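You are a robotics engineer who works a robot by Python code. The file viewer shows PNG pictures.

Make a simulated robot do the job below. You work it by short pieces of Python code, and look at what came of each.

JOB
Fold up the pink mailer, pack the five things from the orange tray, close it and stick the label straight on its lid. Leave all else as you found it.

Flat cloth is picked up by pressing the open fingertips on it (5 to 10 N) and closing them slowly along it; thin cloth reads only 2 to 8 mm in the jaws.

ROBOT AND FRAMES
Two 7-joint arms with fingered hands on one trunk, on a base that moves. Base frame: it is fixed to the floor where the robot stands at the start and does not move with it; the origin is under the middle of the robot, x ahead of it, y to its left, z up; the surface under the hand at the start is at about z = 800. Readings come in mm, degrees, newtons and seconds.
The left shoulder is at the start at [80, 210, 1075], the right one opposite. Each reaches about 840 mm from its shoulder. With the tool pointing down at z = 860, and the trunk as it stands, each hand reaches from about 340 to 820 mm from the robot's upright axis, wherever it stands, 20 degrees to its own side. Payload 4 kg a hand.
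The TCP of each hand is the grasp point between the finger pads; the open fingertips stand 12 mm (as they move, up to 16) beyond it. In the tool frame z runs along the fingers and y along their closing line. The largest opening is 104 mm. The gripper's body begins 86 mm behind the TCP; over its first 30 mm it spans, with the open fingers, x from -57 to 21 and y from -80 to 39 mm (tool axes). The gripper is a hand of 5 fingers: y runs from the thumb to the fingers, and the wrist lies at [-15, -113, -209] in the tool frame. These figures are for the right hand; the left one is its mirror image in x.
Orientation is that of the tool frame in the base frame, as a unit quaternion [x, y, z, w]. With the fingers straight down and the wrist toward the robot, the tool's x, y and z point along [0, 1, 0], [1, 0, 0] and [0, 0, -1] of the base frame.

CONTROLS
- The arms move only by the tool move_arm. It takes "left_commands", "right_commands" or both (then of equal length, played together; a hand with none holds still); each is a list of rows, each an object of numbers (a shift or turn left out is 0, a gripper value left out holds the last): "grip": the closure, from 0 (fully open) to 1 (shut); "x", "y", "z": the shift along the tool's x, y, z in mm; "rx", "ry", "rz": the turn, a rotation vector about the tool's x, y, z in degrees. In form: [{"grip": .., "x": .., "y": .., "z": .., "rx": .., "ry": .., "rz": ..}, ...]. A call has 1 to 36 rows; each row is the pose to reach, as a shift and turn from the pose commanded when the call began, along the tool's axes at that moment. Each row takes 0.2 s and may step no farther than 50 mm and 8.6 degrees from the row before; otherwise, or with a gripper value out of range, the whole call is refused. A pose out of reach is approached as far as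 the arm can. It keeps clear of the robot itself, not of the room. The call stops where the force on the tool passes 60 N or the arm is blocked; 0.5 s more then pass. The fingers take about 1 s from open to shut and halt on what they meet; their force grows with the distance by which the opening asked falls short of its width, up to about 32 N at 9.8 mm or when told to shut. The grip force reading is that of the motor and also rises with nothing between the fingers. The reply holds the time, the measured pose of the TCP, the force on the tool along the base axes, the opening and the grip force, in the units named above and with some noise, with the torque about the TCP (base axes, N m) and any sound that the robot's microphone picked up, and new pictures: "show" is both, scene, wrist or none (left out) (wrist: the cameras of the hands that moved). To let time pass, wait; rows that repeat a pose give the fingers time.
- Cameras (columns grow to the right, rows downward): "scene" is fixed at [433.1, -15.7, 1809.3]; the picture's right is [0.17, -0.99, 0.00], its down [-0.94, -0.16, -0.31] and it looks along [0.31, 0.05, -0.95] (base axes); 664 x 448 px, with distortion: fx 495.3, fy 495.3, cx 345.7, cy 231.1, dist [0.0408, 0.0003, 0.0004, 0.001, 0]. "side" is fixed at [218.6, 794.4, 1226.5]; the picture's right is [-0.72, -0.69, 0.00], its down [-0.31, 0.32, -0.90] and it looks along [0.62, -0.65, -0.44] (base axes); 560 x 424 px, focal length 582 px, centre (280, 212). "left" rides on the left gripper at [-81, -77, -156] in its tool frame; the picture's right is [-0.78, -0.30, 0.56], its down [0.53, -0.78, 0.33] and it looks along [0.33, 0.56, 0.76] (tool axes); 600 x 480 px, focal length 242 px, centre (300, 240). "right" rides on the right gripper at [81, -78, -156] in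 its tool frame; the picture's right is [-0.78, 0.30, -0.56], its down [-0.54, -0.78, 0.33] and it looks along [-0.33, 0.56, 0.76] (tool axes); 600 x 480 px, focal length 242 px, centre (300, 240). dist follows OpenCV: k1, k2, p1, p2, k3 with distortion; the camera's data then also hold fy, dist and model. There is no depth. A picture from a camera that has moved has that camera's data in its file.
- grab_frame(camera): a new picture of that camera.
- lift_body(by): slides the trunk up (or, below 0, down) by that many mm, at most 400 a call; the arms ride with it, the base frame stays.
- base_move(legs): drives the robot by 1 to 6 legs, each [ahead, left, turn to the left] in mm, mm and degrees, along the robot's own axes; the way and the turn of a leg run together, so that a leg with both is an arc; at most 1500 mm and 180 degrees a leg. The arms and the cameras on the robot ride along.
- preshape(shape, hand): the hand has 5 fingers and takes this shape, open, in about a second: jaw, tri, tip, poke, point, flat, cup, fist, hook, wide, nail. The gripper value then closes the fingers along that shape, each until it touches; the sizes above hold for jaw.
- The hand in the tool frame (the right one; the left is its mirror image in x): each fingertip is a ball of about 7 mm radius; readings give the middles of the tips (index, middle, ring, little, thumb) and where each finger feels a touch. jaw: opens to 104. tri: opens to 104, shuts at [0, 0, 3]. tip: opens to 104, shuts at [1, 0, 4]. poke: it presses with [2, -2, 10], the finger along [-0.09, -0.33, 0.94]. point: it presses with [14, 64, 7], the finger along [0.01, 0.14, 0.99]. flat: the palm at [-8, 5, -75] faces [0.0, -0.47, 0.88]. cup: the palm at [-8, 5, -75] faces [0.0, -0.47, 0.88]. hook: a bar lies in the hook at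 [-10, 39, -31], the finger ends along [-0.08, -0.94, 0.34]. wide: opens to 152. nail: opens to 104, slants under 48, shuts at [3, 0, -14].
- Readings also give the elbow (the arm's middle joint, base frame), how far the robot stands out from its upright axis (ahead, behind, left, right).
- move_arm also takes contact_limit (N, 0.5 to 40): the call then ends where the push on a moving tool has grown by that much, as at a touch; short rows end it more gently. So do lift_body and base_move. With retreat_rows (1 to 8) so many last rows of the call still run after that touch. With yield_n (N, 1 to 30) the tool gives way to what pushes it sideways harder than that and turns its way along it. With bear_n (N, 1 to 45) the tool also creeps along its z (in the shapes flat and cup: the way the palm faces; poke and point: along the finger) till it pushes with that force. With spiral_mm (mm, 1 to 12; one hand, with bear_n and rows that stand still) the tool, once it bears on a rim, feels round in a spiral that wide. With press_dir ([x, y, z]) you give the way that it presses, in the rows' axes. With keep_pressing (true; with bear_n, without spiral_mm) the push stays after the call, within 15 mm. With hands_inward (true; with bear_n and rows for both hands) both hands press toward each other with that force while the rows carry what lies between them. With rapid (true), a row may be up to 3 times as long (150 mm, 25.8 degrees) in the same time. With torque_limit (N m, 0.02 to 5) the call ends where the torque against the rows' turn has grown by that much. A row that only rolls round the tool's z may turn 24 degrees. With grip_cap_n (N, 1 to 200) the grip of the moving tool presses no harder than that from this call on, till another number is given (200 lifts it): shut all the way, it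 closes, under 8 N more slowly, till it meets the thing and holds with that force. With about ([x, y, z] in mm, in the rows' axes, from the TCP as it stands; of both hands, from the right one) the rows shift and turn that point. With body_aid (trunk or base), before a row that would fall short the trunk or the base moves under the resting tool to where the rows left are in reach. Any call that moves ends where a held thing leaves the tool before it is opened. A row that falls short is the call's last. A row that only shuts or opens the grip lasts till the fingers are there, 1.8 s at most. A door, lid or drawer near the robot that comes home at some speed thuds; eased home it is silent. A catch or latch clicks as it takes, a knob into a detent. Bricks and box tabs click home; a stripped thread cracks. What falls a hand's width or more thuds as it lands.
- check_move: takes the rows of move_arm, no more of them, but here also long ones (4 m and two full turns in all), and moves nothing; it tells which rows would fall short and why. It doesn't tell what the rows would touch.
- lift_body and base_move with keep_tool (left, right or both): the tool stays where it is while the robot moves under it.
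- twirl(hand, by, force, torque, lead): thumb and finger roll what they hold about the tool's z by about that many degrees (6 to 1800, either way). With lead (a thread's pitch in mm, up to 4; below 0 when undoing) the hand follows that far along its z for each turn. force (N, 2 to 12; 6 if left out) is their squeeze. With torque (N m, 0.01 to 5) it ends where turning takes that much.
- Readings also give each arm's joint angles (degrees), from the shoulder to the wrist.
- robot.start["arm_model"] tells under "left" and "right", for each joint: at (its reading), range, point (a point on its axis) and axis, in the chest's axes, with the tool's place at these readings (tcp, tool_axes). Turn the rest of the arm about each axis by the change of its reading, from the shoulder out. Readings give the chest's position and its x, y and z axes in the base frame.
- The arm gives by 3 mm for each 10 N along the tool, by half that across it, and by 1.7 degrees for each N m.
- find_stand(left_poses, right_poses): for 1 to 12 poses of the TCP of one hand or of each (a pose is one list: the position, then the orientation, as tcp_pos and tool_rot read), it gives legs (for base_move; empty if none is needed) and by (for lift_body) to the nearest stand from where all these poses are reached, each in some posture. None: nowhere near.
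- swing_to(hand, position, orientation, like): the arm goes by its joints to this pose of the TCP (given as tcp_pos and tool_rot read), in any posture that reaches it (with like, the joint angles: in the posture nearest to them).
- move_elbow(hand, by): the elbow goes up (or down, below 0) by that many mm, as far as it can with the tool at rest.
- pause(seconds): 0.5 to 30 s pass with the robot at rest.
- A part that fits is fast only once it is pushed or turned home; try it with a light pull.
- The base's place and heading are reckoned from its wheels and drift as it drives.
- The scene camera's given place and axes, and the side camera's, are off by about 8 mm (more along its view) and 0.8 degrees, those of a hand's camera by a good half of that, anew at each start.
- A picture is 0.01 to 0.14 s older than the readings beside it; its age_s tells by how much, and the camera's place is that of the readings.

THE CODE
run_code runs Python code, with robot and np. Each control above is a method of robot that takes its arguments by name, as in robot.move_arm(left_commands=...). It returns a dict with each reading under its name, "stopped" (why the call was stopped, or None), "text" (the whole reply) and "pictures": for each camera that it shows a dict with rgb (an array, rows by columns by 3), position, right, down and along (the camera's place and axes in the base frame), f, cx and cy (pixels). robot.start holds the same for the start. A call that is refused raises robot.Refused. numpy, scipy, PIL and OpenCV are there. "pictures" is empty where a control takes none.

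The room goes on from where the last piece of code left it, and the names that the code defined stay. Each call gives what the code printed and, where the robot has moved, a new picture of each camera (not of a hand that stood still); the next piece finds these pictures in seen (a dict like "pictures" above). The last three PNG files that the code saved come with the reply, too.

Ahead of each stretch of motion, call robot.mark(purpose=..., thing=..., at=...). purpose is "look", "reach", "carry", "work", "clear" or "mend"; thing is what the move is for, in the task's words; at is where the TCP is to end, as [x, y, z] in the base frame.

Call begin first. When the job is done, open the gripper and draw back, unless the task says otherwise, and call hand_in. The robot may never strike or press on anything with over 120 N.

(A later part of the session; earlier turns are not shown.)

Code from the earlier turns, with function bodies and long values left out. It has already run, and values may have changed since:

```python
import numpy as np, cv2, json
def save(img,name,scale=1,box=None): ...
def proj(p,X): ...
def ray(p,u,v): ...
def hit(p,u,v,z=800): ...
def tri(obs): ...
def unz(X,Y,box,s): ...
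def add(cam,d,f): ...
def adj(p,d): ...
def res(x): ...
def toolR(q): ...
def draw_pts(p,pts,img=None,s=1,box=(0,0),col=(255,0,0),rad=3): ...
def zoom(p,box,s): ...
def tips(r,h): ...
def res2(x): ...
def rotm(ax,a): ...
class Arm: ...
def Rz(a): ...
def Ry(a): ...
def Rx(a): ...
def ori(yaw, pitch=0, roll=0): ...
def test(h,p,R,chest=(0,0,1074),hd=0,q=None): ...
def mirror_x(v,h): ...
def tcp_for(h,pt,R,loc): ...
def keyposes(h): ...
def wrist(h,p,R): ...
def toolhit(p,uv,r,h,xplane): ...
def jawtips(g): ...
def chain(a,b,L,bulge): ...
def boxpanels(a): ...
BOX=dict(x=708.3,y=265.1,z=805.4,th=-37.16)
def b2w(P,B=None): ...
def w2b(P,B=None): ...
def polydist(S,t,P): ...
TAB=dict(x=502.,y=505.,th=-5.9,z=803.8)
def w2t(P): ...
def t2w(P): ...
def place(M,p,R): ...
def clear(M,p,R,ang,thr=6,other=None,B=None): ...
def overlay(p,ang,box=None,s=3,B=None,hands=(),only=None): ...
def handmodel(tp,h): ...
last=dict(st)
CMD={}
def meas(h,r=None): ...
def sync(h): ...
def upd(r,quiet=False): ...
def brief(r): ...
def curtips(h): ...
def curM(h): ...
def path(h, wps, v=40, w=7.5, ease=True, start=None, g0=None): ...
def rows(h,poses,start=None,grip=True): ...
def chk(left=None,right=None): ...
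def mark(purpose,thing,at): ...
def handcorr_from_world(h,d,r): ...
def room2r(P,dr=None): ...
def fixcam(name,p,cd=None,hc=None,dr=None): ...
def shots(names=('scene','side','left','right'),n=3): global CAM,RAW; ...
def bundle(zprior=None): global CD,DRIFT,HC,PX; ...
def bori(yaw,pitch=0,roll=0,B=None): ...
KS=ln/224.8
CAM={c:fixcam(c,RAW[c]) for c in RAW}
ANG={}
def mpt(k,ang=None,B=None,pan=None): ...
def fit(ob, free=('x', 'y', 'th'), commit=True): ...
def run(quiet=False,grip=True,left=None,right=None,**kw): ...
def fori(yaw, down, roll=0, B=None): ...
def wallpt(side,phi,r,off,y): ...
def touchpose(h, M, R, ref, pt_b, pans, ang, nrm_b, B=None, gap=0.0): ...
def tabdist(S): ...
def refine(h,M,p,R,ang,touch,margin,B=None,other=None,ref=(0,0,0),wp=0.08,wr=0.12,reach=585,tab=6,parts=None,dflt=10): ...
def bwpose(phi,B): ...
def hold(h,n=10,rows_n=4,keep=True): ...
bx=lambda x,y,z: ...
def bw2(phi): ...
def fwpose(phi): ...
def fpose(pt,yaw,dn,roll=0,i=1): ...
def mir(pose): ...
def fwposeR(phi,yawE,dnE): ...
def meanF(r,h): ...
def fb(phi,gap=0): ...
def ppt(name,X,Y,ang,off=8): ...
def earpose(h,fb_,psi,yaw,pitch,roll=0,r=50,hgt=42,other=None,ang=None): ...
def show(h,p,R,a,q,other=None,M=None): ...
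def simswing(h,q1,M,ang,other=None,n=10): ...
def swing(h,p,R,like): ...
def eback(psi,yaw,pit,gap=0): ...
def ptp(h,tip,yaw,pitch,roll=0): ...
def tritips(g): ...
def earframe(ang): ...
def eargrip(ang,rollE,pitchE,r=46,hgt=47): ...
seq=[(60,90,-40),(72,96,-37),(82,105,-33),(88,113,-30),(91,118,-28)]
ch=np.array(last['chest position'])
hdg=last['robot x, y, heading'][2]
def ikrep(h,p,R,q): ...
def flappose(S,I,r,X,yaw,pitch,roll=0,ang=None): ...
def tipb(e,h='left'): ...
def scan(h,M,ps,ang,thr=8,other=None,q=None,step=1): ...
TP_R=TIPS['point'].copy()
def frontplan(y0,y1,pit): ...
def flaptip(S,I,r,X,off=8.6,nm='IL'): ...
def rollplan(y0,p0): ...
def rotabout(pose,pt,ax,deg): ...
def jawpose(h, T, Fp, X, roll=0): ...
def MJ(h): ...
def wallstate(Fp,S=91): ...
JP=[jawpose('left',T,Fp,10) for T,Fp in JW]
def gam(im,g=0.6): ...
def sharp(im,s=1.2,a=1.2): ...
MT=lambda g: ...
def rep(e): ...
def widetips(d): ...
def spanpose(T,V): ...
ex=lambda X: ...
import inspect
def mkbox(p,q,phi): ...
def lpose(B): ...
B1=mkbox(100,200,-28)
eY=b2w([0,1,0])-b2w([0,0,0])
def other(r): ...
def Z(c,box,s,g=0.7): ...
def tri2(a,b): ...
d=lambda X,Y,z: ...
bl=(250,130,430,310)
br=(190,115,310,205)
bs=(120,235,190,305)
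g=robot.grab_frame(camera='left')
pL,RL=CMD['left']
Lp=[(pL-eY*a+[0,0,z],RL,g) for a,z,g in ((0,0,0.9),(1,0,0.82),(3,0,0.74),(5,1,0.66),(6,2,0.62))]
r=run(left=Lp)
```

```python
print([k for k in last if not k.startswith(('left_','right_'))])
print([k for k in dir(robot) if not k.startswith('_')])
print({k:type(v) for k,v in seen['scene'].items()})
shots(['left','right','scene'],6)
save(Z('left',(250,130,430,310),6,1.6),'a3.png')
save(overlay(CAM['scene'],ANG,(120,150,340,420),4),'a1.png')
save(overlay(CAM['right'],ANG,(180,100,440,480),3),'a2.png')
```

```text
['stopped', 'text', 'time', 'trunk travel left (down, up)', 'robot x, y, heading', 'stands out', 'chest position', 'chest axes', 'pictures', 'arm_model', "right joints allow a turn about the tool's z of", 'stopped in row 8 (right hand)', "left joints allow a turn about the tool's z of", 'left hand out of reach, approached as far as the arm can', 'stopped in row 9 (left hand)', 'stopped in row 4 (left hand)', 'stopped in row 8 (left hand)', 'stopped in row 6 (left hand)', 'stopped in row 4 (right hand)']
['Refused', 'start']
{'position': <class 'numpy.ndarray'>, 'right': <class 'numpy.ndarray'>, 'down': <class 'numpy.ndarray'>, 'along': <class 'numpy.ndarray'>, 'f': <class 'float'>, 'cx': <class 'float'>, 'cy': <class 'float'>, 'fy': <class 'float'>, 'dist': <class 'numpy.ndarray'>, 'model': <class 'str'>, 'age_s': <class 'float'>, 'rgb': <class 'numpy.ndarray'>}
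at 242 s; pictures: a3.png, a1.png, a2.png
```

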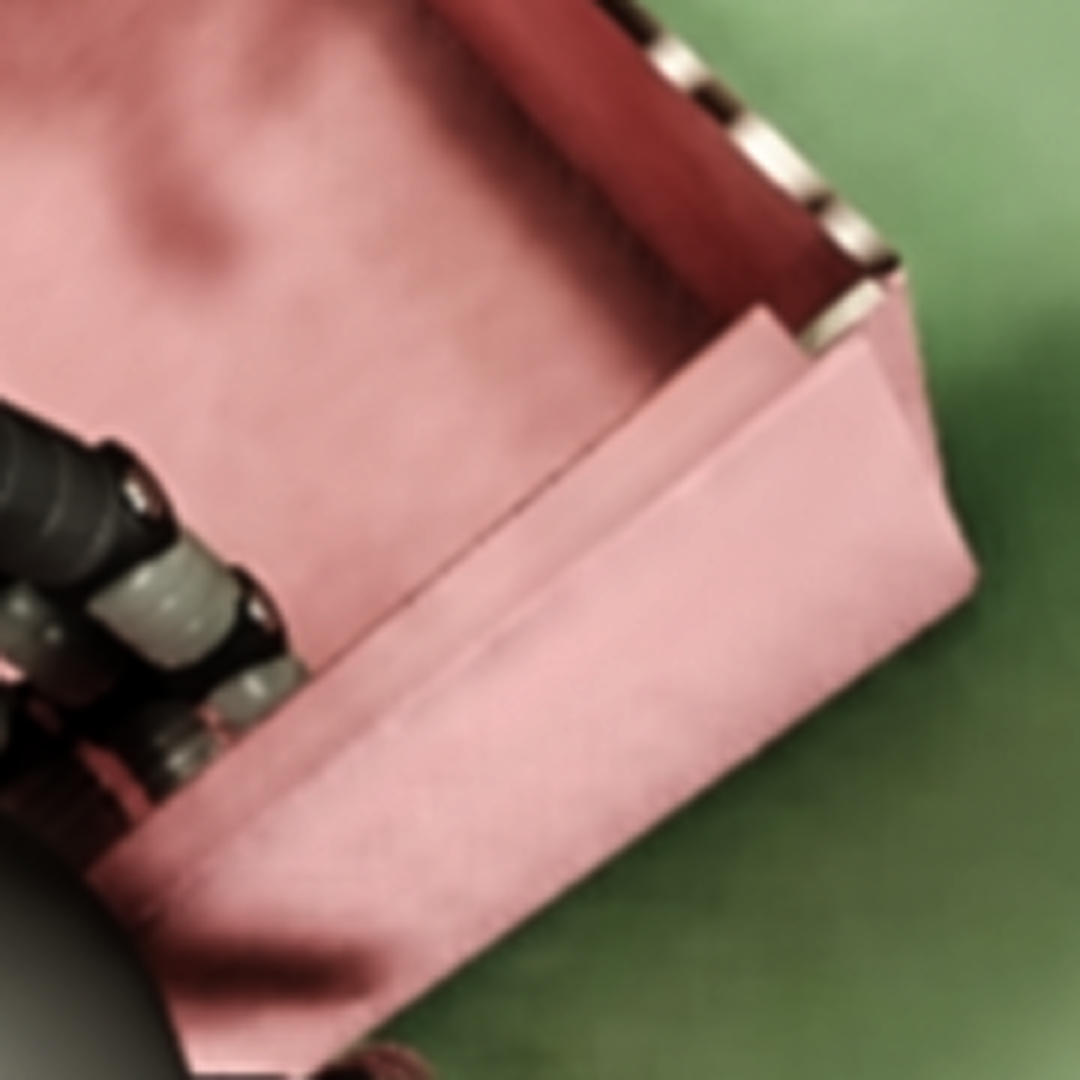

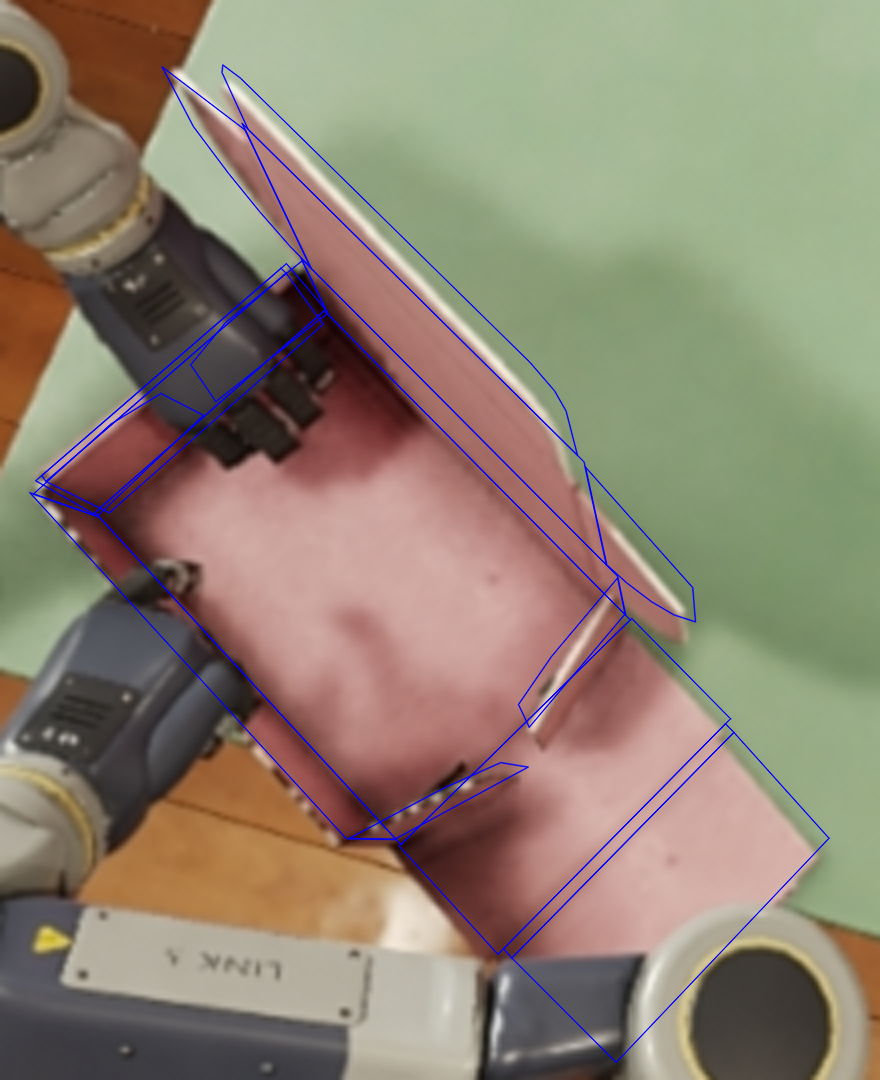

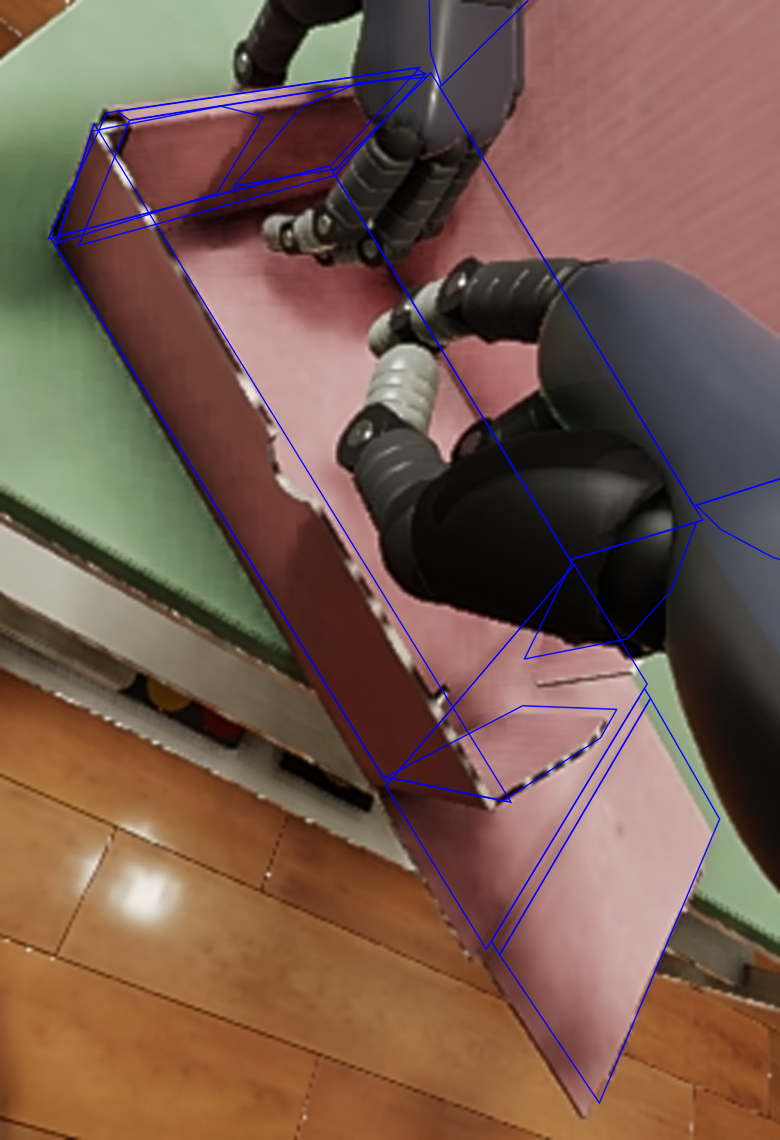

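```python
ob=[('scene',(120,150,340,420),4,dict(iRB=(822,849),wR=(684,612),wL=(177,68),fR=(338,843),sRF=(441,788),sRB=(541,692),fL=(38,497),eRB0=(544,747),eRF=(513,775),eRB=(533,737))),
    ('right',(180,100,440,480),3,dict(iRF=(585,1115),fR=(490,805),fL=(97,127),oLF=(106,112),eRF=(607,723),eRF2=(590,745))),
    ('left',(250,130,430,310),6,dict(fL=(898,268),oLF=(862,337),aLF=(975,578)))]
ANG.update(IL=180,pL=90)
fit(ob,free=('x','y','th','F','B','SL','lid','eFR','eBR','IR'),commit=True)
print(w2t(b2w([0,0,0])),BOX['th']-TAB['th'])
save(overlay(CAM['scene'],ANG,(120,150,340,420),4),'a1.png')
```

```text
{'x': 585.0, 'y': 299.4, 'th': -35.5, 'F': 84.8, 'B': 87.2, 'SL': 89.7, 'lid': -5.2, 'eFR': 70.4, 'eBR': 71.6, 'IR': -0.7} res {'sc:wR': (-0.1, -2.0), 'sc:wL': (-1.9, -0.4), 'sc:sRB': (5.6, -5.8), 'sc:fL': (-2.0, -2.9), 'sc:eRF': (-5.0, -0.6), 'ri:iRF': (-0.5, 1.6), 'ri:fR': (2.8, -0.0), 'ri:fL': (-0.3, -4.2), 'ri:oLF': (0.2, -3.8), 'le:fL': (-1.5, -1.5)}
[ 99.1 199.2   1.7] -29.629385315590113
at 242 s; pictures: a1.png
```

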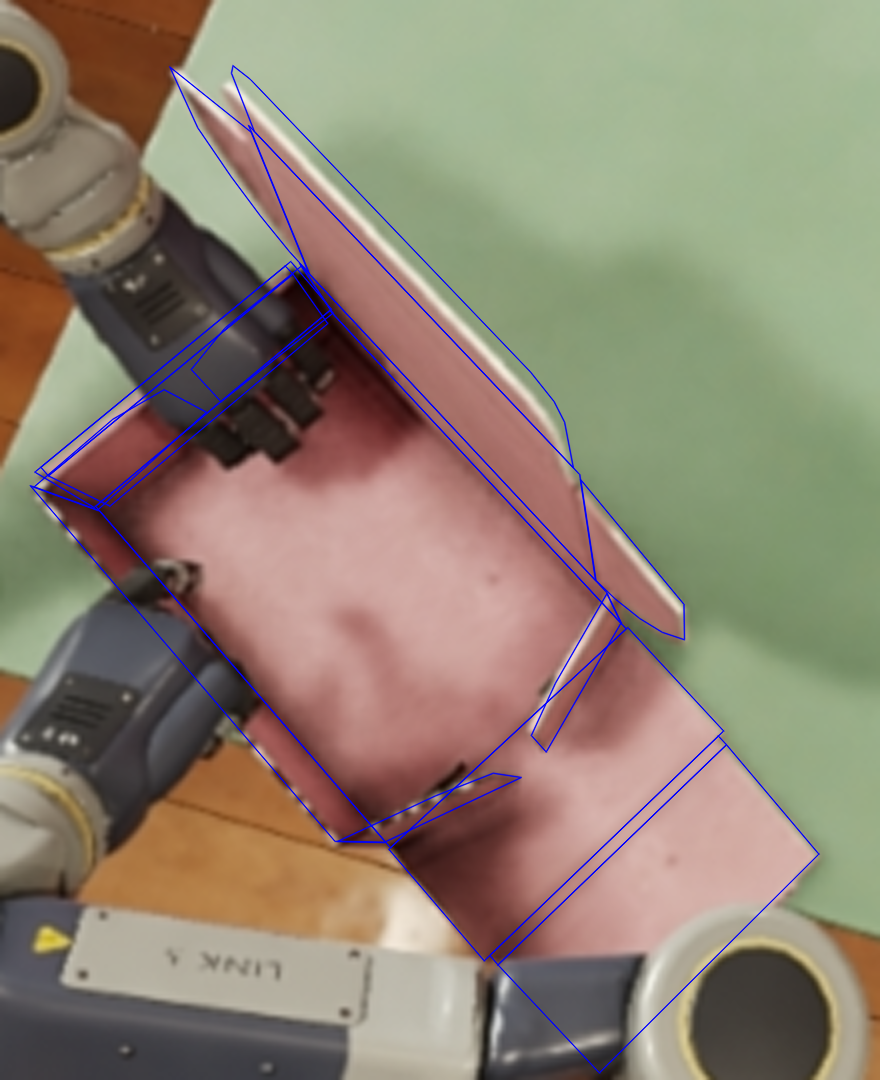

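```python
sync('left'); pL,RL=CMD['left']
RLp=bori(-93,-2,0,B1)
Lw=[(b2w([9,114,58],B1),RL,0.64),(b2w([7,118,90],B1),RLp,0.66),(b2w([5,120,97],B1),RLp,0.85),(b2w([5,120,93],B1),RLp,1.0),(b2w([5,120,88],B1),RLp,1.0)]
Lp=path('left',Lw,v=18,w=6,ease=False,g0=0.62)
Rw=[ptp('right',[-85,-70,112],36,12),ptp('right',[-112,-170,85],44,32),ptp('right',[-118,-250,30],52,52),ptp('right',[-100,-272,-16],56,62)]
Rp=path('right',Rw,v=42,w=7)
print(len(Lp),len(Rp))
Mp=handmodel(TP_R,'right')
scan('right',Mp,Rp,ANG,12,step=2)
scan('left',MJ('left'),Lp,ANG,4,step=2)
chk(left=Lp,right=Rp)
Rw2=[ptp('right',[-72,-262,-25],56,66),ptp('right',[-24,-241,-21],56,66)]
RP=[];AS=[]
for S,I,yaw,pitch in [(3,2,56,66),(20,10,61,65),(40,18,69,62),(57,22,76,59),(72,24,84,56),(86,26,90,52)]:
    a=dict(ANG,SR=S,IR=I); pt,n=ppt('IR',-20/KS,-(197+36/KS),a,8.6); RP.append(ptp('right',pt,yaw,pitch)); AS.append(a); print(S,I,np.round(pt))
allR=Rp+path('right',Rw2+RP,start=Rp[-1][:2])
chk(right=allR)
```

```text
6 11
0 [-107, -48, 102] [24, 89, -94, 126, 48, -94, 99]  
2 [-129, -126, 94] [34, 83, -111, 147, 21, -100, 106]  
3 [-133, -158, 79] [41, 71, -140, 147, -17, -104, 106] ERR 18.4,2.8 
4 [-138, -190, 63] [18, 74, -147, 147, -17, -115, 124] ERR 70.6,4.3 
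5 [-141, -221, 47] [13, 68, -147, 147, -21, -115, 120] ERR 130.8,14.3 
6 [-138, -244, 24] [23, 76, -147, 147, -14, -115, 120] ERR 101.8,17.5 
7 [-134, -268, 0] [23, 76, -147, 147, -15, -115, 119] ERR 136.1,23.6 
8 [-130, -290, -23] [15, 70, -147, 143, -21, -115, 117] ERR 198.5,26.8 
9 [-113, -300, -57] [19, 66, -147, 134, -20, -115, 115] ERR 197.8,35.6 
10 [-105, -305, -74] [13, 56, -147, 125, -26, -115, 114] ERR 234.5,35.7 
0 [7, 113, 47] [4, 75, -57, 34, 85, -99, -97]  
2 [6, 116, 77] [7, 80, -68, 35, 100, -98, -94]  
4 [3, 120, 96] [9, 82, -69, 36, 104, -98, -92]  
5 [3, 120, 88] [9, 81, -69, 36, 103, -98, -93]  PL-ff3:2 IL-ff3:3
check: right hand would fall short: row 3, 4, 5, 6, 7, 8, 9, 10, 11 (row 3: the arm would meet the robot's body; short by 17.0 mm and 3.0 degrees; another posture of the arm reaches the last pose; with body_aid the robot looks for a place from which the rows are in reach)
left fingertips at the last pose, as now bent (base frame): [[637.0, 379.0, 885.0], [650.0, 369.0, 885.0], [663.0, 357.0, 889.0], [673.0, 346.0, 901.0], [675.0, 418.0, 888.0]]
right fingertips at the last pose, as now bent (base frame): [[344.0, 137.0, 784.0], [274.0, 85.0, 749.0], [273.0, 69.0, 749.0], [274.0, 57.0, 751.0], [306.0, 127.0, 768.0]]
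3 2 [ -20. -238.   -1.]
20 10 [ -20. -232.   38.]
40 18 [ -20. -208.   78.]
57 22 [ -20. -179.  101.]
72 24 [ -20. -150.  113.]
86 26 [ -20. -120.  116.]
check: right hand would fall short: row 3, 4, 5, 6, 7, 8, 9, 10, 11, 12, 13, 14, 15, 16, 17, 18, 19, 20 (row 3: the arm would meet the robot's body; short by 18.0 mm and 3.0 degrees; another posture of the arm reaches the last pose; with body_aid the robot looks for a place from which the rows are in reach)
right fingertips at the last pose, as now bent (base frame): [[498.0, 213.0, 916.0], [466.0, 128.0, 896.0], [474.0, 114.0, 897.0], [482.0, 104.0, 899.0], [471.0, 182.0, 907.0]]
at 242 s; pictures: scene, side
```

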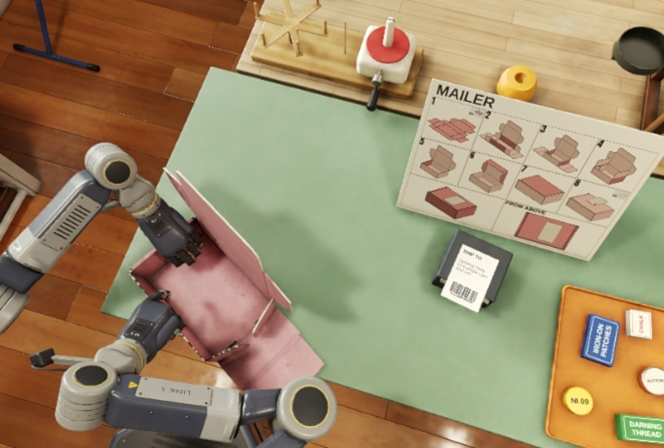

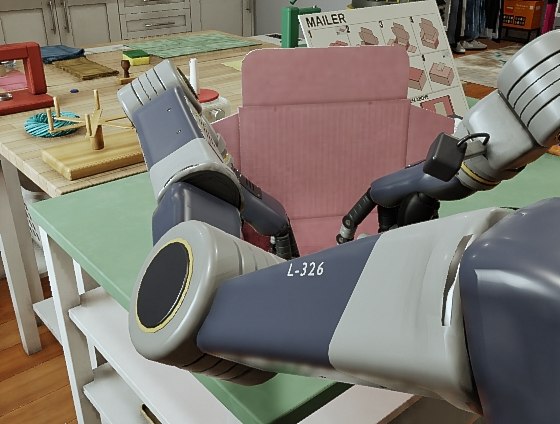

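```python
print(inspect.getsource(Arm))
ch=np.array(last['chest position']); hdg=-5.67
lim=np.array(robot.start['arm_model']['right']['range'])
JP=[jawpose('right',T,Fp,9)[:2] for T,Fp in [((150,50),(95,105)),((132.3,56),(69.5,82)),((131.5,48),(80,48)),((131.2,35),(97,31))]]
seq=[Rw[-1]]+Rw2+RP+JP
rng=np.random.default_rng(0); sols=[]
for i in range(120):
    q,er,ea,P=test('right',*seq[0],ch,hdg,rng.uniform(lim[:,0]*0.8,lim[:,1]*0.8))
    if er<0.5 and ea<0.5: sols.append((q,P))
sols.sort(key=lambda s:s[0][2])
for q,P in sols[::3]:
    mg=99; qq=q; bad=0; dm=999
    for e in seq:
        qq,er,ea,PP=test('right',*e,ch,hdg,qq); mg=min(mg,np.min(np.minimum(qq-lim[:,0],lim[:,1]-qq))); bad=max(bad,er)
        dm=min(dm,np.linalg.norm(PP[3][:2]-ch[:2]))
    print(np.round(q).astype(int),'elb',np.round(P[3]),'wr',np.round(P[5]),'margin',round(mg),'err',bad,'elbow-axis',round(dm),'end',np.round(qq).astype(int))
```

```text
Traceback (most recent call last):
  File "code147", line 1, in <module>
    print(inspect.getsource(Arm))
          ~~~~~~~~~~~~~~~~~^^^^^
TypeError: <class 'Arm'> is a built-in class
at 242 s; pictures: none, as the robot has not moved
```

```python
ch=np.array(last['chest position']); hdg=-5.67
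lim=np.array(robot.start['arm_model']['right']['range'])
JP=[jawpose('right',T,Fp,9)[:2] for T,Fp in [((150,50),(95,105)),((132.3,56),(69.5,82)),((131.5,48),(80,48)),((131.2,35),(97,31))]]
seq=[Rw[-1]]+Rw2+RP+JP
rng=np.random.default_rng(0); sols=[]
for i in range(120):
    q,er,ea,P=test('right',*seq[0],ch,hdg,rng.uniform(lim[:,0]*0.8,lim[:,1]*0.8))
    if er<0.5 and ea<0.5: sols.append((q,P))
sols.sort(key=lambda s:s[0][2])
for q,P in sols[::3]:
    mg=99; qq=q; bad=0; dm=999
    for e in seq:
        qq,er,ea,PP=test('right',*e,ch,hdg,qq); mg=min(mg,np.min(np.minimum(qq-lim[:,0],lim[:,1]-qq))); bad=max(bad,er)
        dm=min(dm,np.linalg.norm(PP[3][:2]-ch[:2]))
    print(np.round(q).astype(int),'elb',np.round(P[3]),'wr',np.round(P[5]),'margin',round(mg),'err',bad,'elbow-axis',round(dm),'end',np.round(qq).astype(int))
```

```text
[ -87  -64   -5   80 -119  -95  163] elb [ 114.  -92. 1008.] wr [105.  15. 727.] margin 0 err 45.6 elbow-axis 449 end [-107  -66   86  111 -101   58  156]
[ -86  -64   -5   80 -120  -94  163] elb [ 111.  -91. 1008.] wr [105.  15. 727.] margin 0 err 45.6 elbow-axis 449 end [-107  -66   86  111 -101   58  156]
[ -86  -64   -4   80 -121  -94  164] elb [ 109.  -91. 1008.] wr [105.  15. 727.] margin 0 err 45.6 elbow-axis 449 end [-107  -66   86  111 -101   58  156]
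[-67 -63   7  80  39  81  -5] elb [  20.  -59. 1006.] wr [105.  15. 727.] margin 0 err 30.9 elbow-axis 307 end [-107  -66   86  111 -101   58  156]
[-60 -62  12  80  29  77   0] elb [ -11.  -36. 1000.] wr [105.  15. 727.] margin 0 err 30.9 elbow-axis 303 end [-107  -66   86  111 -101   58  156]
[ -51  -60   17   80 -162  -74 -172] elb [-41.  -3. 989.] wr [105.  15. 727.] margin 0 err 53.5 elbow-axis 425 end [-103  -66   59  105 -164   -5  -87]
[-46 -59  20  80  11  73  13] elb [-54.  17. 982.] wr [105.  15. 727.] margin 0 err 30.9 elbow-axis 293 end [-107  -66   86  111 -101   58  156]
[-40 -57  23  80   3  72  18] elb [-66.  43. 973.] wr [105.  15. 727.] margin 0 err 30.9 elbow-axis 287 end [-107  -66   86  111 -101   58  156]
[-33 -54  27  80  -6  73  25] elb [-75.  76. 960.] wr [105.  15. 727.] margin 0 err 30.9 elbow-axis 281 end [-107  -66   86  111 -101   58  156]
[-27 -51  30  80 -14  73  30] elb [-78. 102. 949.] wr [105.  15. 727.] margin 0 err 30.9 elbow-axis 277 end [-107  -66   86  111 -101   58  156]
[-17 -47  34  80 -26  76  38] elb [-74. 147. 930.] wr [105.  15. 727.] margin 0 err 30.9 elbow-axis 271 end [-107  -66   86  111 -101   58  156]
[-13 -45  35  80 -31  78  42] elb [-69. 164. 922.] wr [105.  15. 727.] margin 0 err 30.9 elbow-axis 267 end [-107  -66   86  111 -101   58  156]
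[ -9 -43  36  80 -36  80  45] elb [-62. 181. 914.] wr [105.  15. 727.] margin 0 err 30.9 elbow-axis 260 end [-107  -66   86  111 -101   58  156]
[  28  -27   37   80  112 -101 -120] elb [ 37. 275. 863.] wr [105.  15. 727.] margin 11 err 0 elbow-axis 160 end [ 52  49 -67 102  63 -88 -25]
[  27  -27   37   80  113 -100 -120] elb [ 35. 274. 863.] wr [105.  15. 727.] margin 11 err 0 elbow-axis 160 end [ 52  49 -67 102  63 -88 -25]
[  26  -27   37   80  113 -100 -120] elb [ 32. 273. 864.] wr [105.  15. 727.] margin 11 err 0 elbow-axis 160 end [ 52  49 -67 102  63 -88 -25]
[ -2 -39  38  80 -44  84  49] elb [-47. 207. 901.] wr [105.  15. 727.] margin 0 err 30.9 elbow-axis 248 end [-107  -66   86  111 -101   58  156]
[  21  -29   38   80  117  -97 -121] elb [ 18. 266. 869.] wr [105.  15. 727.] margin 11 err 0 elbow-axis 162 end [ 52  49 -67 102  63 -88 -25]
[ 20 -30  38  80 -62  96  58] elb [ 13. 263. 871.] wr [105.  15. 727.] margin 0 err 30.9 elbow-axis 218 end [-107  -66   86  111 -101   58  156]
[  19  -30   38   80  118  -96 -122] elb [ 11. 262. 871.] wr [105.  15. 727.] margin 11 err 0 elbow-axis 162 end [ 52  49 -67 102  63 -88 -25]
[ 18 -30  38  80 -61  95  58] elb [  9. 260. 872.] wr [105.  15. 727.] margin 0 err 30.9 elbow-axis 220 end [-107  -66   86  111 -101   58  156]
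[  18  -30   39   80  119  -95 -122] elb [  8. 260. 873.] wr [105.  15. 727.] margin 11 err 0 elbow-axis 162 end [ 52  49 -67 102  63 -88 -25]
[  15  -31   39   80  121  -94 -123] elb [  1. 255. 875.] wr [105.  15. 727.] margin 11 err 0 elbow-axis 163 end [ 52  49 -67 102  63 -88 -25]
[  8 -35  39  80 -53  90  54] elb [-21. 238. 885.] wr [105.  15. 727.] margin 0 err 30.9 elbow-axis 232 end [-107  -66   86  111 -101   58  156]
[  9 -34  39  80 -54  90  55] elb [-16. 242. 883.] wr [105.  15. 727.] margin 0 err 30.9 elbow-axis 230 end [-107  -66   86  111 -101   58  156]
at 242 s; pictures: none, as the robot has not moved
```

```python
def rollseq(y0,p0):
    app=[ptp('right',[-112,-262,-14],y0,p0-4),ptp('right',[-80,-252,-24],y0,p0),ptp('right',[-38,-239,-21],y0,p0)]
    RP=[];AS=[]
    for S,I,f,pitch,X in [(3,2,0,p0,-38),(20,10,.12,p0-1,-36),(40,18,.35,p0-4,-32),(57,22,.58,p0-7,-26),(72,24,.8,min(p0-10,56),-20),(86,26,1,50,-14)]:
        a=dict(ANG,SR=S,IR=I); pt,n=ppt('IR',X/KS,-(197+36/KS),a,8.6); RP.append(ptp('right',pt,y0+(88-y0)*f,pitch)); AS.append(a)
    return app,RP,AS
for y0,p0 in [(20,66),(30,66),(40,66),(30,58),(40,58)]:
    app,RP,AS=rollseq(y0,p0); seq=app+RP+JP; sols=[]
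    for i in range(50):
        q,er,ea,P=test('right',*seq[0],ch,hdg,np.array([0,-10,0,80,80,-90,-80.])+rng.normal(0,35,7))
        if er<0.5 and ea<0.5 and q[5]<0 and q[6]<60: sols.append((q,P))
    sols.sort(key=lambda s:s[0][0]); print(y0,p0,len(sols))
    for q,P in sols[::max(1,len(sols)//4)]:
        mg=99; qq=q; bad=0; dm=999
        for e in seq:
            qq,er,ea,PP=test('right',*e,ch,hdg,qq); mg=min(mg,np.min(np.minimum(qq-lim[:,0],lim[:,1]-qq))); bad=max(bad,er)
            dm=min(dm,np.linalg.norm(PP[3][:2]-ch[:2]))
        print('  ',np.round(q).astype(int),'elb',np.round(P[3]),'wr',np.round(P[5]),'margin',round(mg),'err',bad,'elbow-axis',round(dm),'end',np.round(qq).astype(int))
```

```text
20 66 43
   [  68  -48   15   88  120  -90 -139] elb [ 91. 410. 938.] wr [ 76. 195. 729.] margin 15 err 0 elbow-axis 11 end [ 54  54 -73 102  68 -83 -22]
   [  69  -48   15   88  119  -91 -138] elb [ 96. 411. 937.] wr [ 76. 195. 729.] margin 15 err 0 elbow-axis 11 end [ 54  54 -73 102  68 -83 -22]
   [  69  -48   15   88  118  -91 -138] elb [ 98. 411. 937.] wr [ 76. 195. 729.] margin 15 err 0 elbow-axis 11 end [ 54  54 -73 102  68 -83 -22]
   [  70  -48   15   88  118  -91 -138] elb [100. 411. 936.] wr [ 76. 195. 729.] margin 15 err 0 elbow-axis 11 end [ 54  54 -73 102  68 -83 -22]
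   [  70  -48   15   88  118  -92 -138] elb [102. 411. 936.] wr [ 76. 195. 729.] margin 15 err 0 elbow-axis 11 end [ 54  54 -73 102  68 -83 -22]
30 66 45
   [  54  -44   18   88  121  -89 -135] elb [ 46. 377. 922.] wr [ 72. 148. 729.] margin 15 err 0 elbow-axis 33 end [ 54  53 -72 102  67 -84 -23]
   [  58  -43   19   88  118  -91 -133] elb [ 63. 382. 918.] wr [ 72. 148. 729.] margin 15 err 0 elbow-axis 33 end [ 54  53 -72 102  67 -84 -23]
   [  59  -43   19   88  117  -92 -133] elb [ 67. 383. 917.] wr [ 72. 148. 729.] margin 15 err 0 elbow-axis 32 end [ 54  53 -72 102  67 -84 -23]
   [  60  -43   19   88  116  -93 -132] elb [ 71. 383. 916.] wr [ 72. 148. 729.] margin 15 err 0 elbow-axis 32 end [ 54  53 -72 102  67 -84 -23]
   [  61  -42   19   88  116  -93 -132] elb [ 75. 384. 915.] wr [ 72. 148. 729.] margin 15 err 0 elbow-axis 32 end [ 54  53 -72 102  67 -84 -23]
40 66 41
   [  44  -39   24   86  119  -91 -129] elb [ 28. 342. 902.] wr [ 77. 101. 729.] margin 14 err 0 elbow-axis 78 end [ 53  52 -71 102  66 -85 -23]
   [  47  -38   23   86  117  -93 -128] elb [ 38. 346. 899.] wr [ 77. 101. 729.] margin 14 err 0 elbow-axis 77 end [ 53  52 -71 102  66 -85 -23]
   [  47  -38   23   86  116  -94 -128] elb [ 41. 347. 899.] wr [ 77. 101. 729.] margin 14 err 0 elbow-axis 77 end [ 53  52 -71 102  66 -85 -23]
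   [  48  -38   23   86  116  -94 -128] elb [ 43. 348. 898.] wr [ 77. 101. 729.] margin 14 err 0 elbow-axis 77 end [ 53  52 -71 102  66 -85 -23]
   [  49  -38   23   86  115  -95 -127] elb [ 47. 349. 897.] wr [ 77. 101. 729.] margin 14 err 0 elbow-axis 76 end [ 53  52 -71 102  66 -85 -23]
30 58 38
   [  55  -49   20   97  116  -83 -129] elb [ 42. 393. 940.] wr [ 67. 149. 767.] margin 14 err 0 elbow-axis 29 end [ 53  52 -71 102  66 -85 -23]
   [  57  -48   20   97  114  -85 -128] elb [ 53. 396. 937.] wr [ 67. 149. 767.] margin 14 err 0 elbow-axis 29 end [ 53  52 -71 102  66 -85 -23]
   [  59  -48   20   97  113  -86 -128] elb [ 60. 397. 936.] wr [ 67. 149. 767.] margin 14 err 0 elbow-axis 29 end [ 53  52 -71 102  66 -85 -23]
   [  61  -47   20   97  111  -87 -127] elb [ 67. 399. 934.] wr [ 67. 149. 767.] margin 14 err 0 elbow-axis 29 end [ 53  52 -71 102  66 -85 -23]
   [  62  -47   20   97  110  -88 -127] elb [ 73. 400. 932.] wr [ 67. 149. 767.] margin 14 err 0 elbow-axis 28 end [ 53  52 -71 102  66 -85 -23]
40 58 47
   [  38  -45   25   95  119  -82 -126] elb [ -4. 345. 926.] wr [ 71. 101. 767.] margin 14 err 0 elbow-axis 73 end [ 53  50 -69 102  65 -86 -24]
   [  45  -43   25   95  114  -86 -124] elb [ 22. 357. 917.] wr [ 71. 101. 767.] margin 14 err 0 elbow-axis 73 end [ 53  50 -69 102  65 -86 -24]
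   [  47  -43   25   95  112  -88 -123] elb [ 29. 359. 915.] wr [ 71. 101. 767.] margin 14 err 0 elbow-axis 73 end [ 53  50 -69 102  65 -86 -24]
   [  49  -42   25   95  111  -89 -123] elb [ 36. 361. 913.] wr [ 71. 101. 767.] margin 14 err 0 elbow-axis 72 end [ 53  50 -69 102  65 -86 -24]
   [  52  -41   24   95  109  -91 -122] elb [ 48. 365. 909.] wr [ 71. 101. 767.] margin 14 err 0 elbow-axis 71 end [ 53  50 -69 102  65 -86 -24]
at 242 s; pictures: none, as the robot has not moved
```

```python
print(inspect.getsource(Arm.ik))
for y0,p0 in [(56,62),(66,62),(76,62)]:
    app,RP,AS=rollseq(y0,p0); seq=app+RP+JP; sols=[]
    for i in range(80):
        q,er,ea,P=test('right',*seq[0],ch,hdg,np.array([-10,-20,40,80,110,-90,-110.])+rng.normal(0,30,7))
        if er<0.5 and ea<0.5 and q[5]<0 and q[6]<60: sols.append((q,P))
    sols.sort(key=lambda s:s[0][0]); print(y0,p0,len(sols))
    for q,P in sols[::max(1,len(sols)//4)]:
        mg=99; qq=q; bad=0; dm=999
        for e in seq:
            qq,er,ea,PP=test('right',*e,ch,hdg,qq); mg=min(mg,np.min(np.minimum(qq-lim[:,0],lim[:,1]-qq))); bad=max(bad,er)
            dm=min(dm,np.linalg.norm(PP[3][:2]-ch[:2]))
        print('  ',np.round(q).astype(int),'elb',np.round(P[3]),'wr',np.round(P[5]),'margin',round(mg),'err',bad,'elbow-axis',round(dm),'end',np.round(qq).astype(int))
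    print([clear(Mp,*e,ANG,5) for e in app],[clear(Mp,*e,a,3) for e,a in zip(RP,AS)])
```

```text
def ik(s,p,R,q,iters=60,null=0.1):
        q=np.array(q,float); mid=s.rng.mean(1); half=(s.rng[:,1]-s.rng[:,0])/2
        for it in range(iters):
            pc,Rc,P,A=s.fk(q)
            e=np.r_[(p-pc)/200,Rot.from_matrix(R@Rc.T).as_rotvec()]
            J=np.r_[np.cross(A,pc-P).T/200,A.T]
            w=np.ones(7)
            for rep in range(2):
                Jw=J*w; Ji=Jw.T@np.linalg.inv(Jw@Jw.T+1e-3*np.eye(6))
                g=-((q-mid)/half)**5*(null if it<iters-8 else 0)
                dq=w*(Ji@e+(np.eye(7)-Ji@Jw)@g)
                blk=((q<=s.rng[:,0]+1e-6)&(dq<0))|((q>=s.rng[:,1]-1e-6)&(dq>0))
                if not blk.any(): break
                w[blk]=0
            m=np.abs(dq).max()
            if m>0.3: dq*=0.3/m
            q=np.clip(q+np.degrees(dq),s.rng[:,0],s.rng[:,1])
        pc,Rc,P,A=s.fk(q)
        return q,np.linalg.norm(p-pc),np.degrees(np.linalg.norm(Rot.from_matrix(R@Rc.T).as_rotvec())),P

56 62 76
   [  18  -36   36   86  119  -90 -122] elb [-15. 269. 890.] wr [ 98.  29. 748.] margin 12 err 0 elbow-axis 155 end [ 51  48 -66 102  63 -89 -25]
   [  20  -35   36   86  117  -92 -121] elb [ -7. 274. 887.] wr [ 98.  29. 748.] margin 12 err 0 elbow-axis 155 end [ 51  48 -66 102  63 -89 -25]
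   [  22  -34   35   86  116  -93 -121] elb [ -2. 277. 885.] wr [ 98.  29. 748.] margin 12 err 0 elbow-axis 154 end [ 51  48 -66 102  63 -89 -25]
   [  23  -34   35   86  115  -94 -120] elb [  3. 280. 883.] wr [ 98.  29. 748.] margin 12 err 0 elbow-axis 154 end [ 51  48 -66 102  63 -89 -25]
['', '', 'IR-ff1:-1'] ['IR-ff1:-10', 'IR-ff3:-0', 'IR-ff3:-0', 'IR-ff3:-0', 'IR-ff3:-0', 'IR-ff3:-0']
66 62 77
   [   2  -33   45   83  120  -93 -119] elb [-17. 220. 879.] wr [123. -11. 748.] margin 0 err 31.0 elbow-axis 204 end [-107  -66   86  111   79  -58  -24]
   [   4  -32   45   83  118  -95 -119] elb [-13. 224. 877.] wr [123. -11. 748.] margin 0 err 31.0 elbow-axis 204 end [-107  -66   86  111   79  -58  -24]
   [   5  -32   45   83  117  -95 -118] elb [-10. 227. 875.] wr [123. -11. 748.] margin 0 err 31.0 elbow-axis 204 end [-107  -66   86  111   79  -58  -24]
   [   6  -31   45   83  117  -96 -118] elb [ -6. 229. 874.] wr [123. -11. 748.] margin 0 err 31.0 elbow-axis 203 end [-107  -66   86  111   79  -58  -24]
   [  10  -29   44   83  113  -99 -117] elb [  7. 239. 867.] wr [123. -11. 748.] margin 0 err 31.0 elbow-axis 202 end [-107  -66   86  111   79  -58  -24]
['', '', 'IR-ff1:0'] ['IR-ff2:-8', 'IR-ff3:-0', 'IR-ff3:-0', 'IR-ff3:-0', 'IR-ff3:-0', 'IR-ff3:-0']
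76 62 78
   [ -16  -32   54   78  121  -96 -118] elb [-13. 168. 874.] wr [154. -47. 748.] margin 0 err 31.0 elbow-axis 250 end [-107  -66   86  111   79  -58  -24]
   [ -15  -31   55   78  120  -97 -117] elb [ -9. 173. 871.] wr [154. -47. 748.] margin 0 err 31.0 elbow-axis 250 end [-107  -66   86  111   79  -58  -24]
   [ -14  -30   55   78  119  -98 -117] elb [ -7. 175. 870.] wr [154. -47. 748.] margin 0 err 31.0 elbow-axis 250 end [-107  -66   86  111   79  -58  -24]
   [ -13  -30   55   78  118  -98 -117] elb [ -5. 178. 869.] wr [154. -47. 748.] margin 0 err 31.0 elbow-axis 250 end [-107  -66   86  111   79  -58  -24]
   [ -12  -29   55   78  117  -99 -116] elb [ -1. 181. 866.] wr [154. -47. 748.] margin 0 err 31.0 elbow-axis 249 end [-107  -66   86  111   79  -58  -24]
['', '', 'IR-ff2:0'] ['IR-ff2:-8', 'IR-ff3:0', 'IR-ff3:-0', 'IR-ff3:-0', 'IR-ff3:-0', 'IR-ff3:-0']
at 242 s; pictures: none, as the robot has not moved
```

```python
SLnow=place(curM('left'),*meas('left'))
for tip,yaw,pitch in [([-40,-270,70],60,40),([-40,-285,45],60,50),([-40,-230,90],60,34)]:
    e=ptp('right',tip,yaw,pitch)
    q,er,ea,P=test('right',*e,ch,hdg,np.array([5,-15,55,95,100,-95,-95.]))
    print(tip,np.round(q),er,ea,'elb',np.round(P[3]))
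    simswing('right',q,Mp,ANG,other=SLnow)
```

```text
[-40, -270, 70] [ -2. -31.  61. 112. 103. -83. -83.] 0.0 0.0 elb [ -6. 209. 871.]
0.0 [-101.9  -29.3  102.2] wr [277.9 -46.3  -9.7] 
0.1 [-147.5  -10.1  116.8] wr [295.9 -63.   13. ] 
0.2 [-172.7   -0.8  137.6] wr [319.4 -95.2  17.1] 
0.3 [-176.4   -1.1  154.5] wr [ 340.9 -138.1   -0.7] 
0.4 [-161.9  -11.5  159.5] wr [ 351.7 -187.1  -38.6] 
0.6 [-135.5  -34.5  148. ] wr [ 343.9 -238.5  -90. ] 
0.7 [-104.9  -73.9  120.5] wr [ 313.  -290.  -144.1] 
0.8 [ -77.7 -133.8   82.8] wr [ 259.  -339.9 -188.6] 
0.9 [ -59.5 -216.7   46.3] wr [ 187.1 -386.6 -212.1] 
1.0 [ -53.2 -320.    26.8] wr [ 106.5 -428.1 -206.4] 
[-40, -285, 45] [  0. -28.  58.  98. 110. -88. -97.] 0.0 0.0 elb [  8. 215. 863.]
0.0 [-101.9  -29.3  102.2] wr [277.9 -46.3  -9.7] 
0.1 [-141.6  -13.2  111. ] wr [304.  -61.5  10.9] 
0.2 [-164.4   -4.8  126. ] wr [335.  -93.1  12.5] 
0.3 [-168.3   -4.3  138.5] wr [ 363.2 -136.7   -9.1] 
0.4 [-155.2  -13.   140.9] wr [ 379.  -187.7  -53.2] 
0.6 [-130.2  -33.5  128.6] wr [ 373.6 -242.2 -113.4] 
0.7 [-99.8 -70.6 100.6] wr [ 341.1 -297.  -179. ] 
0.8 [ -71.5 -129.8   61.1] wr [ 280.2 -350.  -236.8] eFR-rf1:6
0.9 [ -52.8 -215.7   20.2] wr [ 195.4 -399.2 -273.6] 
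1.0 [ -49.2 -328.    -6.1] wr [  95.8 -442.9 -279.1] 
[-40, -230, 90] [ -3. -30.  57. 124.  93. -79. -70.] 0.0 0.0 elb [ -6. 206. 870.]
0.0 [-101.9  -29.3  102.2] wr [277.9 -46.3  -9.7] 
0.1 [-151.    -8.1  120.4] wr [288.5 -63.4  13.5] 
0.2 [-178.2    2.   145. ] wr [304.9 -94.6  19.8] 
0.3 [-183.     2.   165.7] wr [ 320.4 -134.8    6.7] 
0.4 [-169.    -8.1  174.1] wr [ 327.4 -179.7  -23.9] 
0.6 [-143.   -29.9  166.1] wr [ 319.8 -225.9  -65.6] 
0.7 [-112.6  -66.4  142.1] wr [ 294.  -271.4 -109.3] 
0.8 [ -85.1 -120.6  107.7] wr [ 250.5 -314.8 -144.9] 
0.9 [ -65.3 -193.8   73.3] wr [ 193.8 -355.  -163.2] 
1.0 [ -55.2 -283.5   52.1] wr [ 131.8 -390.3 -158.3]
at 242 s; pictures: none, as the robot has not moved
```

```python
e=ptp('right',[-40,-270,70],60,40)
mark('reach','right flap of the mailer (from below)',e[0])
r=swing('right',*e,[-2,-28,60,112,100,-85,-83]); other(r)
mark('work','top of the left double wall: press it home',b2w([5,120,83],B1))
r=run(left=Lp,grip_cap_n=32); other(r)
if not r['bad']:
    r=hold('left',30,rows_n=5,keep=False); other(r)
    print('left tips',np.round([w2b(t,B1) for t in tips(last,'left')],1))
```

```text
t 247.0 stopped: None
  left box [  6.7 111.7  31.9] w [655.4, 386.4, 834.4] F [0.1, -0.4, -0.2] gap 39.8 gf 0.0 elb [467.0, 592.3, 999.5]
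  right box [ -52.  -320.    26.3] w [356.7, 69.2, 828.8] F [0.0, 0.1, -0.2] gap 95.9 gf 0.0 elb [10.1, 219.4, 861.0]
[0.9, -27.3, 60.3, 112.1, 100.3, -87.0, -82.3]
[]
t 248.7 stopped: None
  left box [  2.8 119.8  88.6] w [656.9, 395.2, 891.1] F [-0.2, -0.9, 0.2] gap 10.8 gf 0.0 elb [475.8, 598.0, 1016.4]
  right box [ -51.6 -320.3   27. ] w [356.8, 68.7, 829.5] F [0.3, 0.5, -0.6] gap 95.9 gf 0.1 elb [10.4, 217.0, 861.4]
  > left joints allow a turn about the tool's z of: [30.0, -230.0]
[]
t 250.3 stopped: None
  left box [  3.4 114.9  82.6] w [654.5, 390.9, 885.1] F [-3.0, -1.1, 27.6] gap 0.0 gf 13.3 elb [471.0, 596.8, 1013.5]
  right box [ -53.8 -321.3   26.5] w [354.5, 69.1, 829.0] F [-0.8, 0.3, 0.2] gap 95.9 gf 0.1 elb [10.4, 217.0, 861.4]
  > left_mean force: [-1.14, -1.32, 19.33]
  > left_touch: [[-4.2, -1.1, 6.1], -, -, -, -]
  > right_mean force: [0.12, 0.14, 0.09]
  > left joints allow a turn about the tool's z of: [30.0, -240.0]
[]
left tips [[ -0.1 116.3  79.9]
 [ 17.5 114.6  80.7]
 [ 33.9 113.   82.5]
 [ 48.2 110.7  95. ]
 [  7.7 118.6  81. ]]
at 250 s; pictures: scene, right, left, side
```

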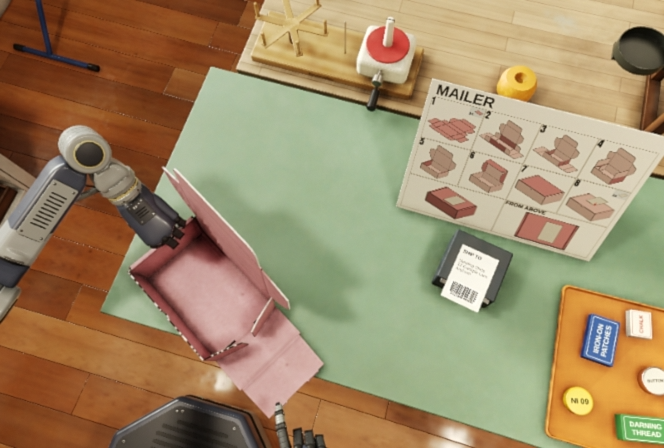

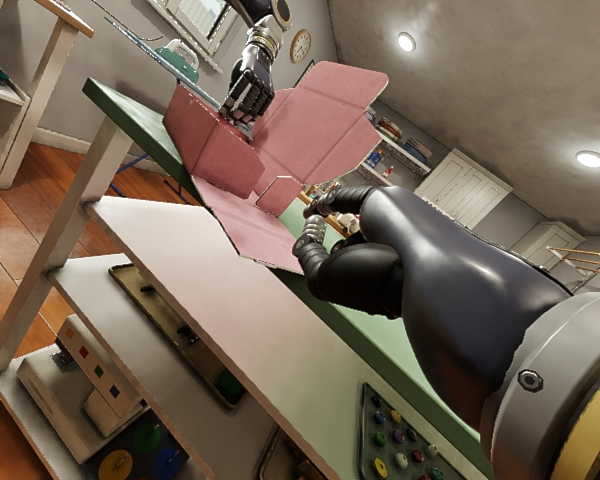

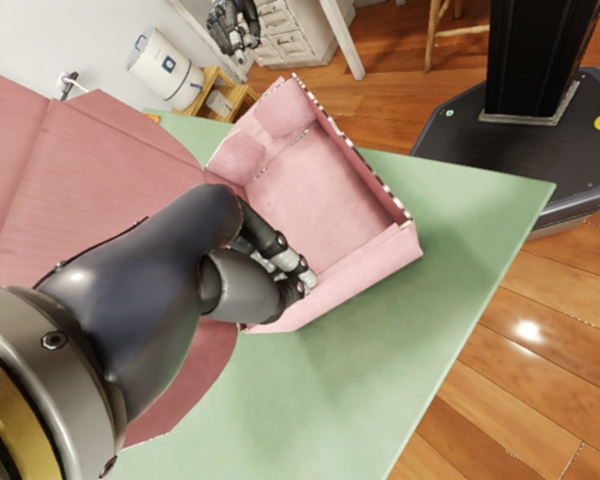

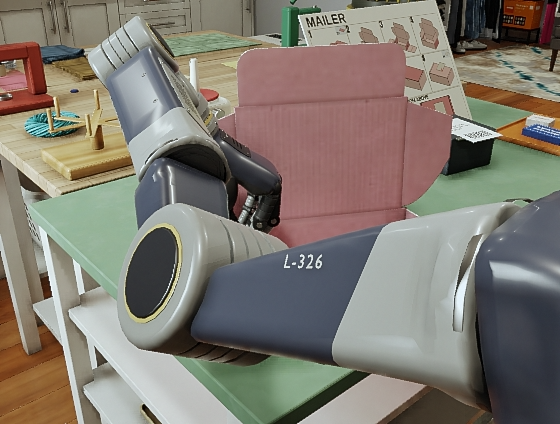

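```python
shots(['left','right','scene','side'],4)
save(overlay(CAM['scene'],ANG,(120,150,340,420),4),'a1.png')
save(overlay(CAM['right'],ANG,(150,40,410,300),4),'a2.png')
save(overlay(CAM['left'],ANG,(180,60,440,350),4),'a3.png')
```

```text
at 250 s; pictures: a1.png, a2.png, a3.png
```

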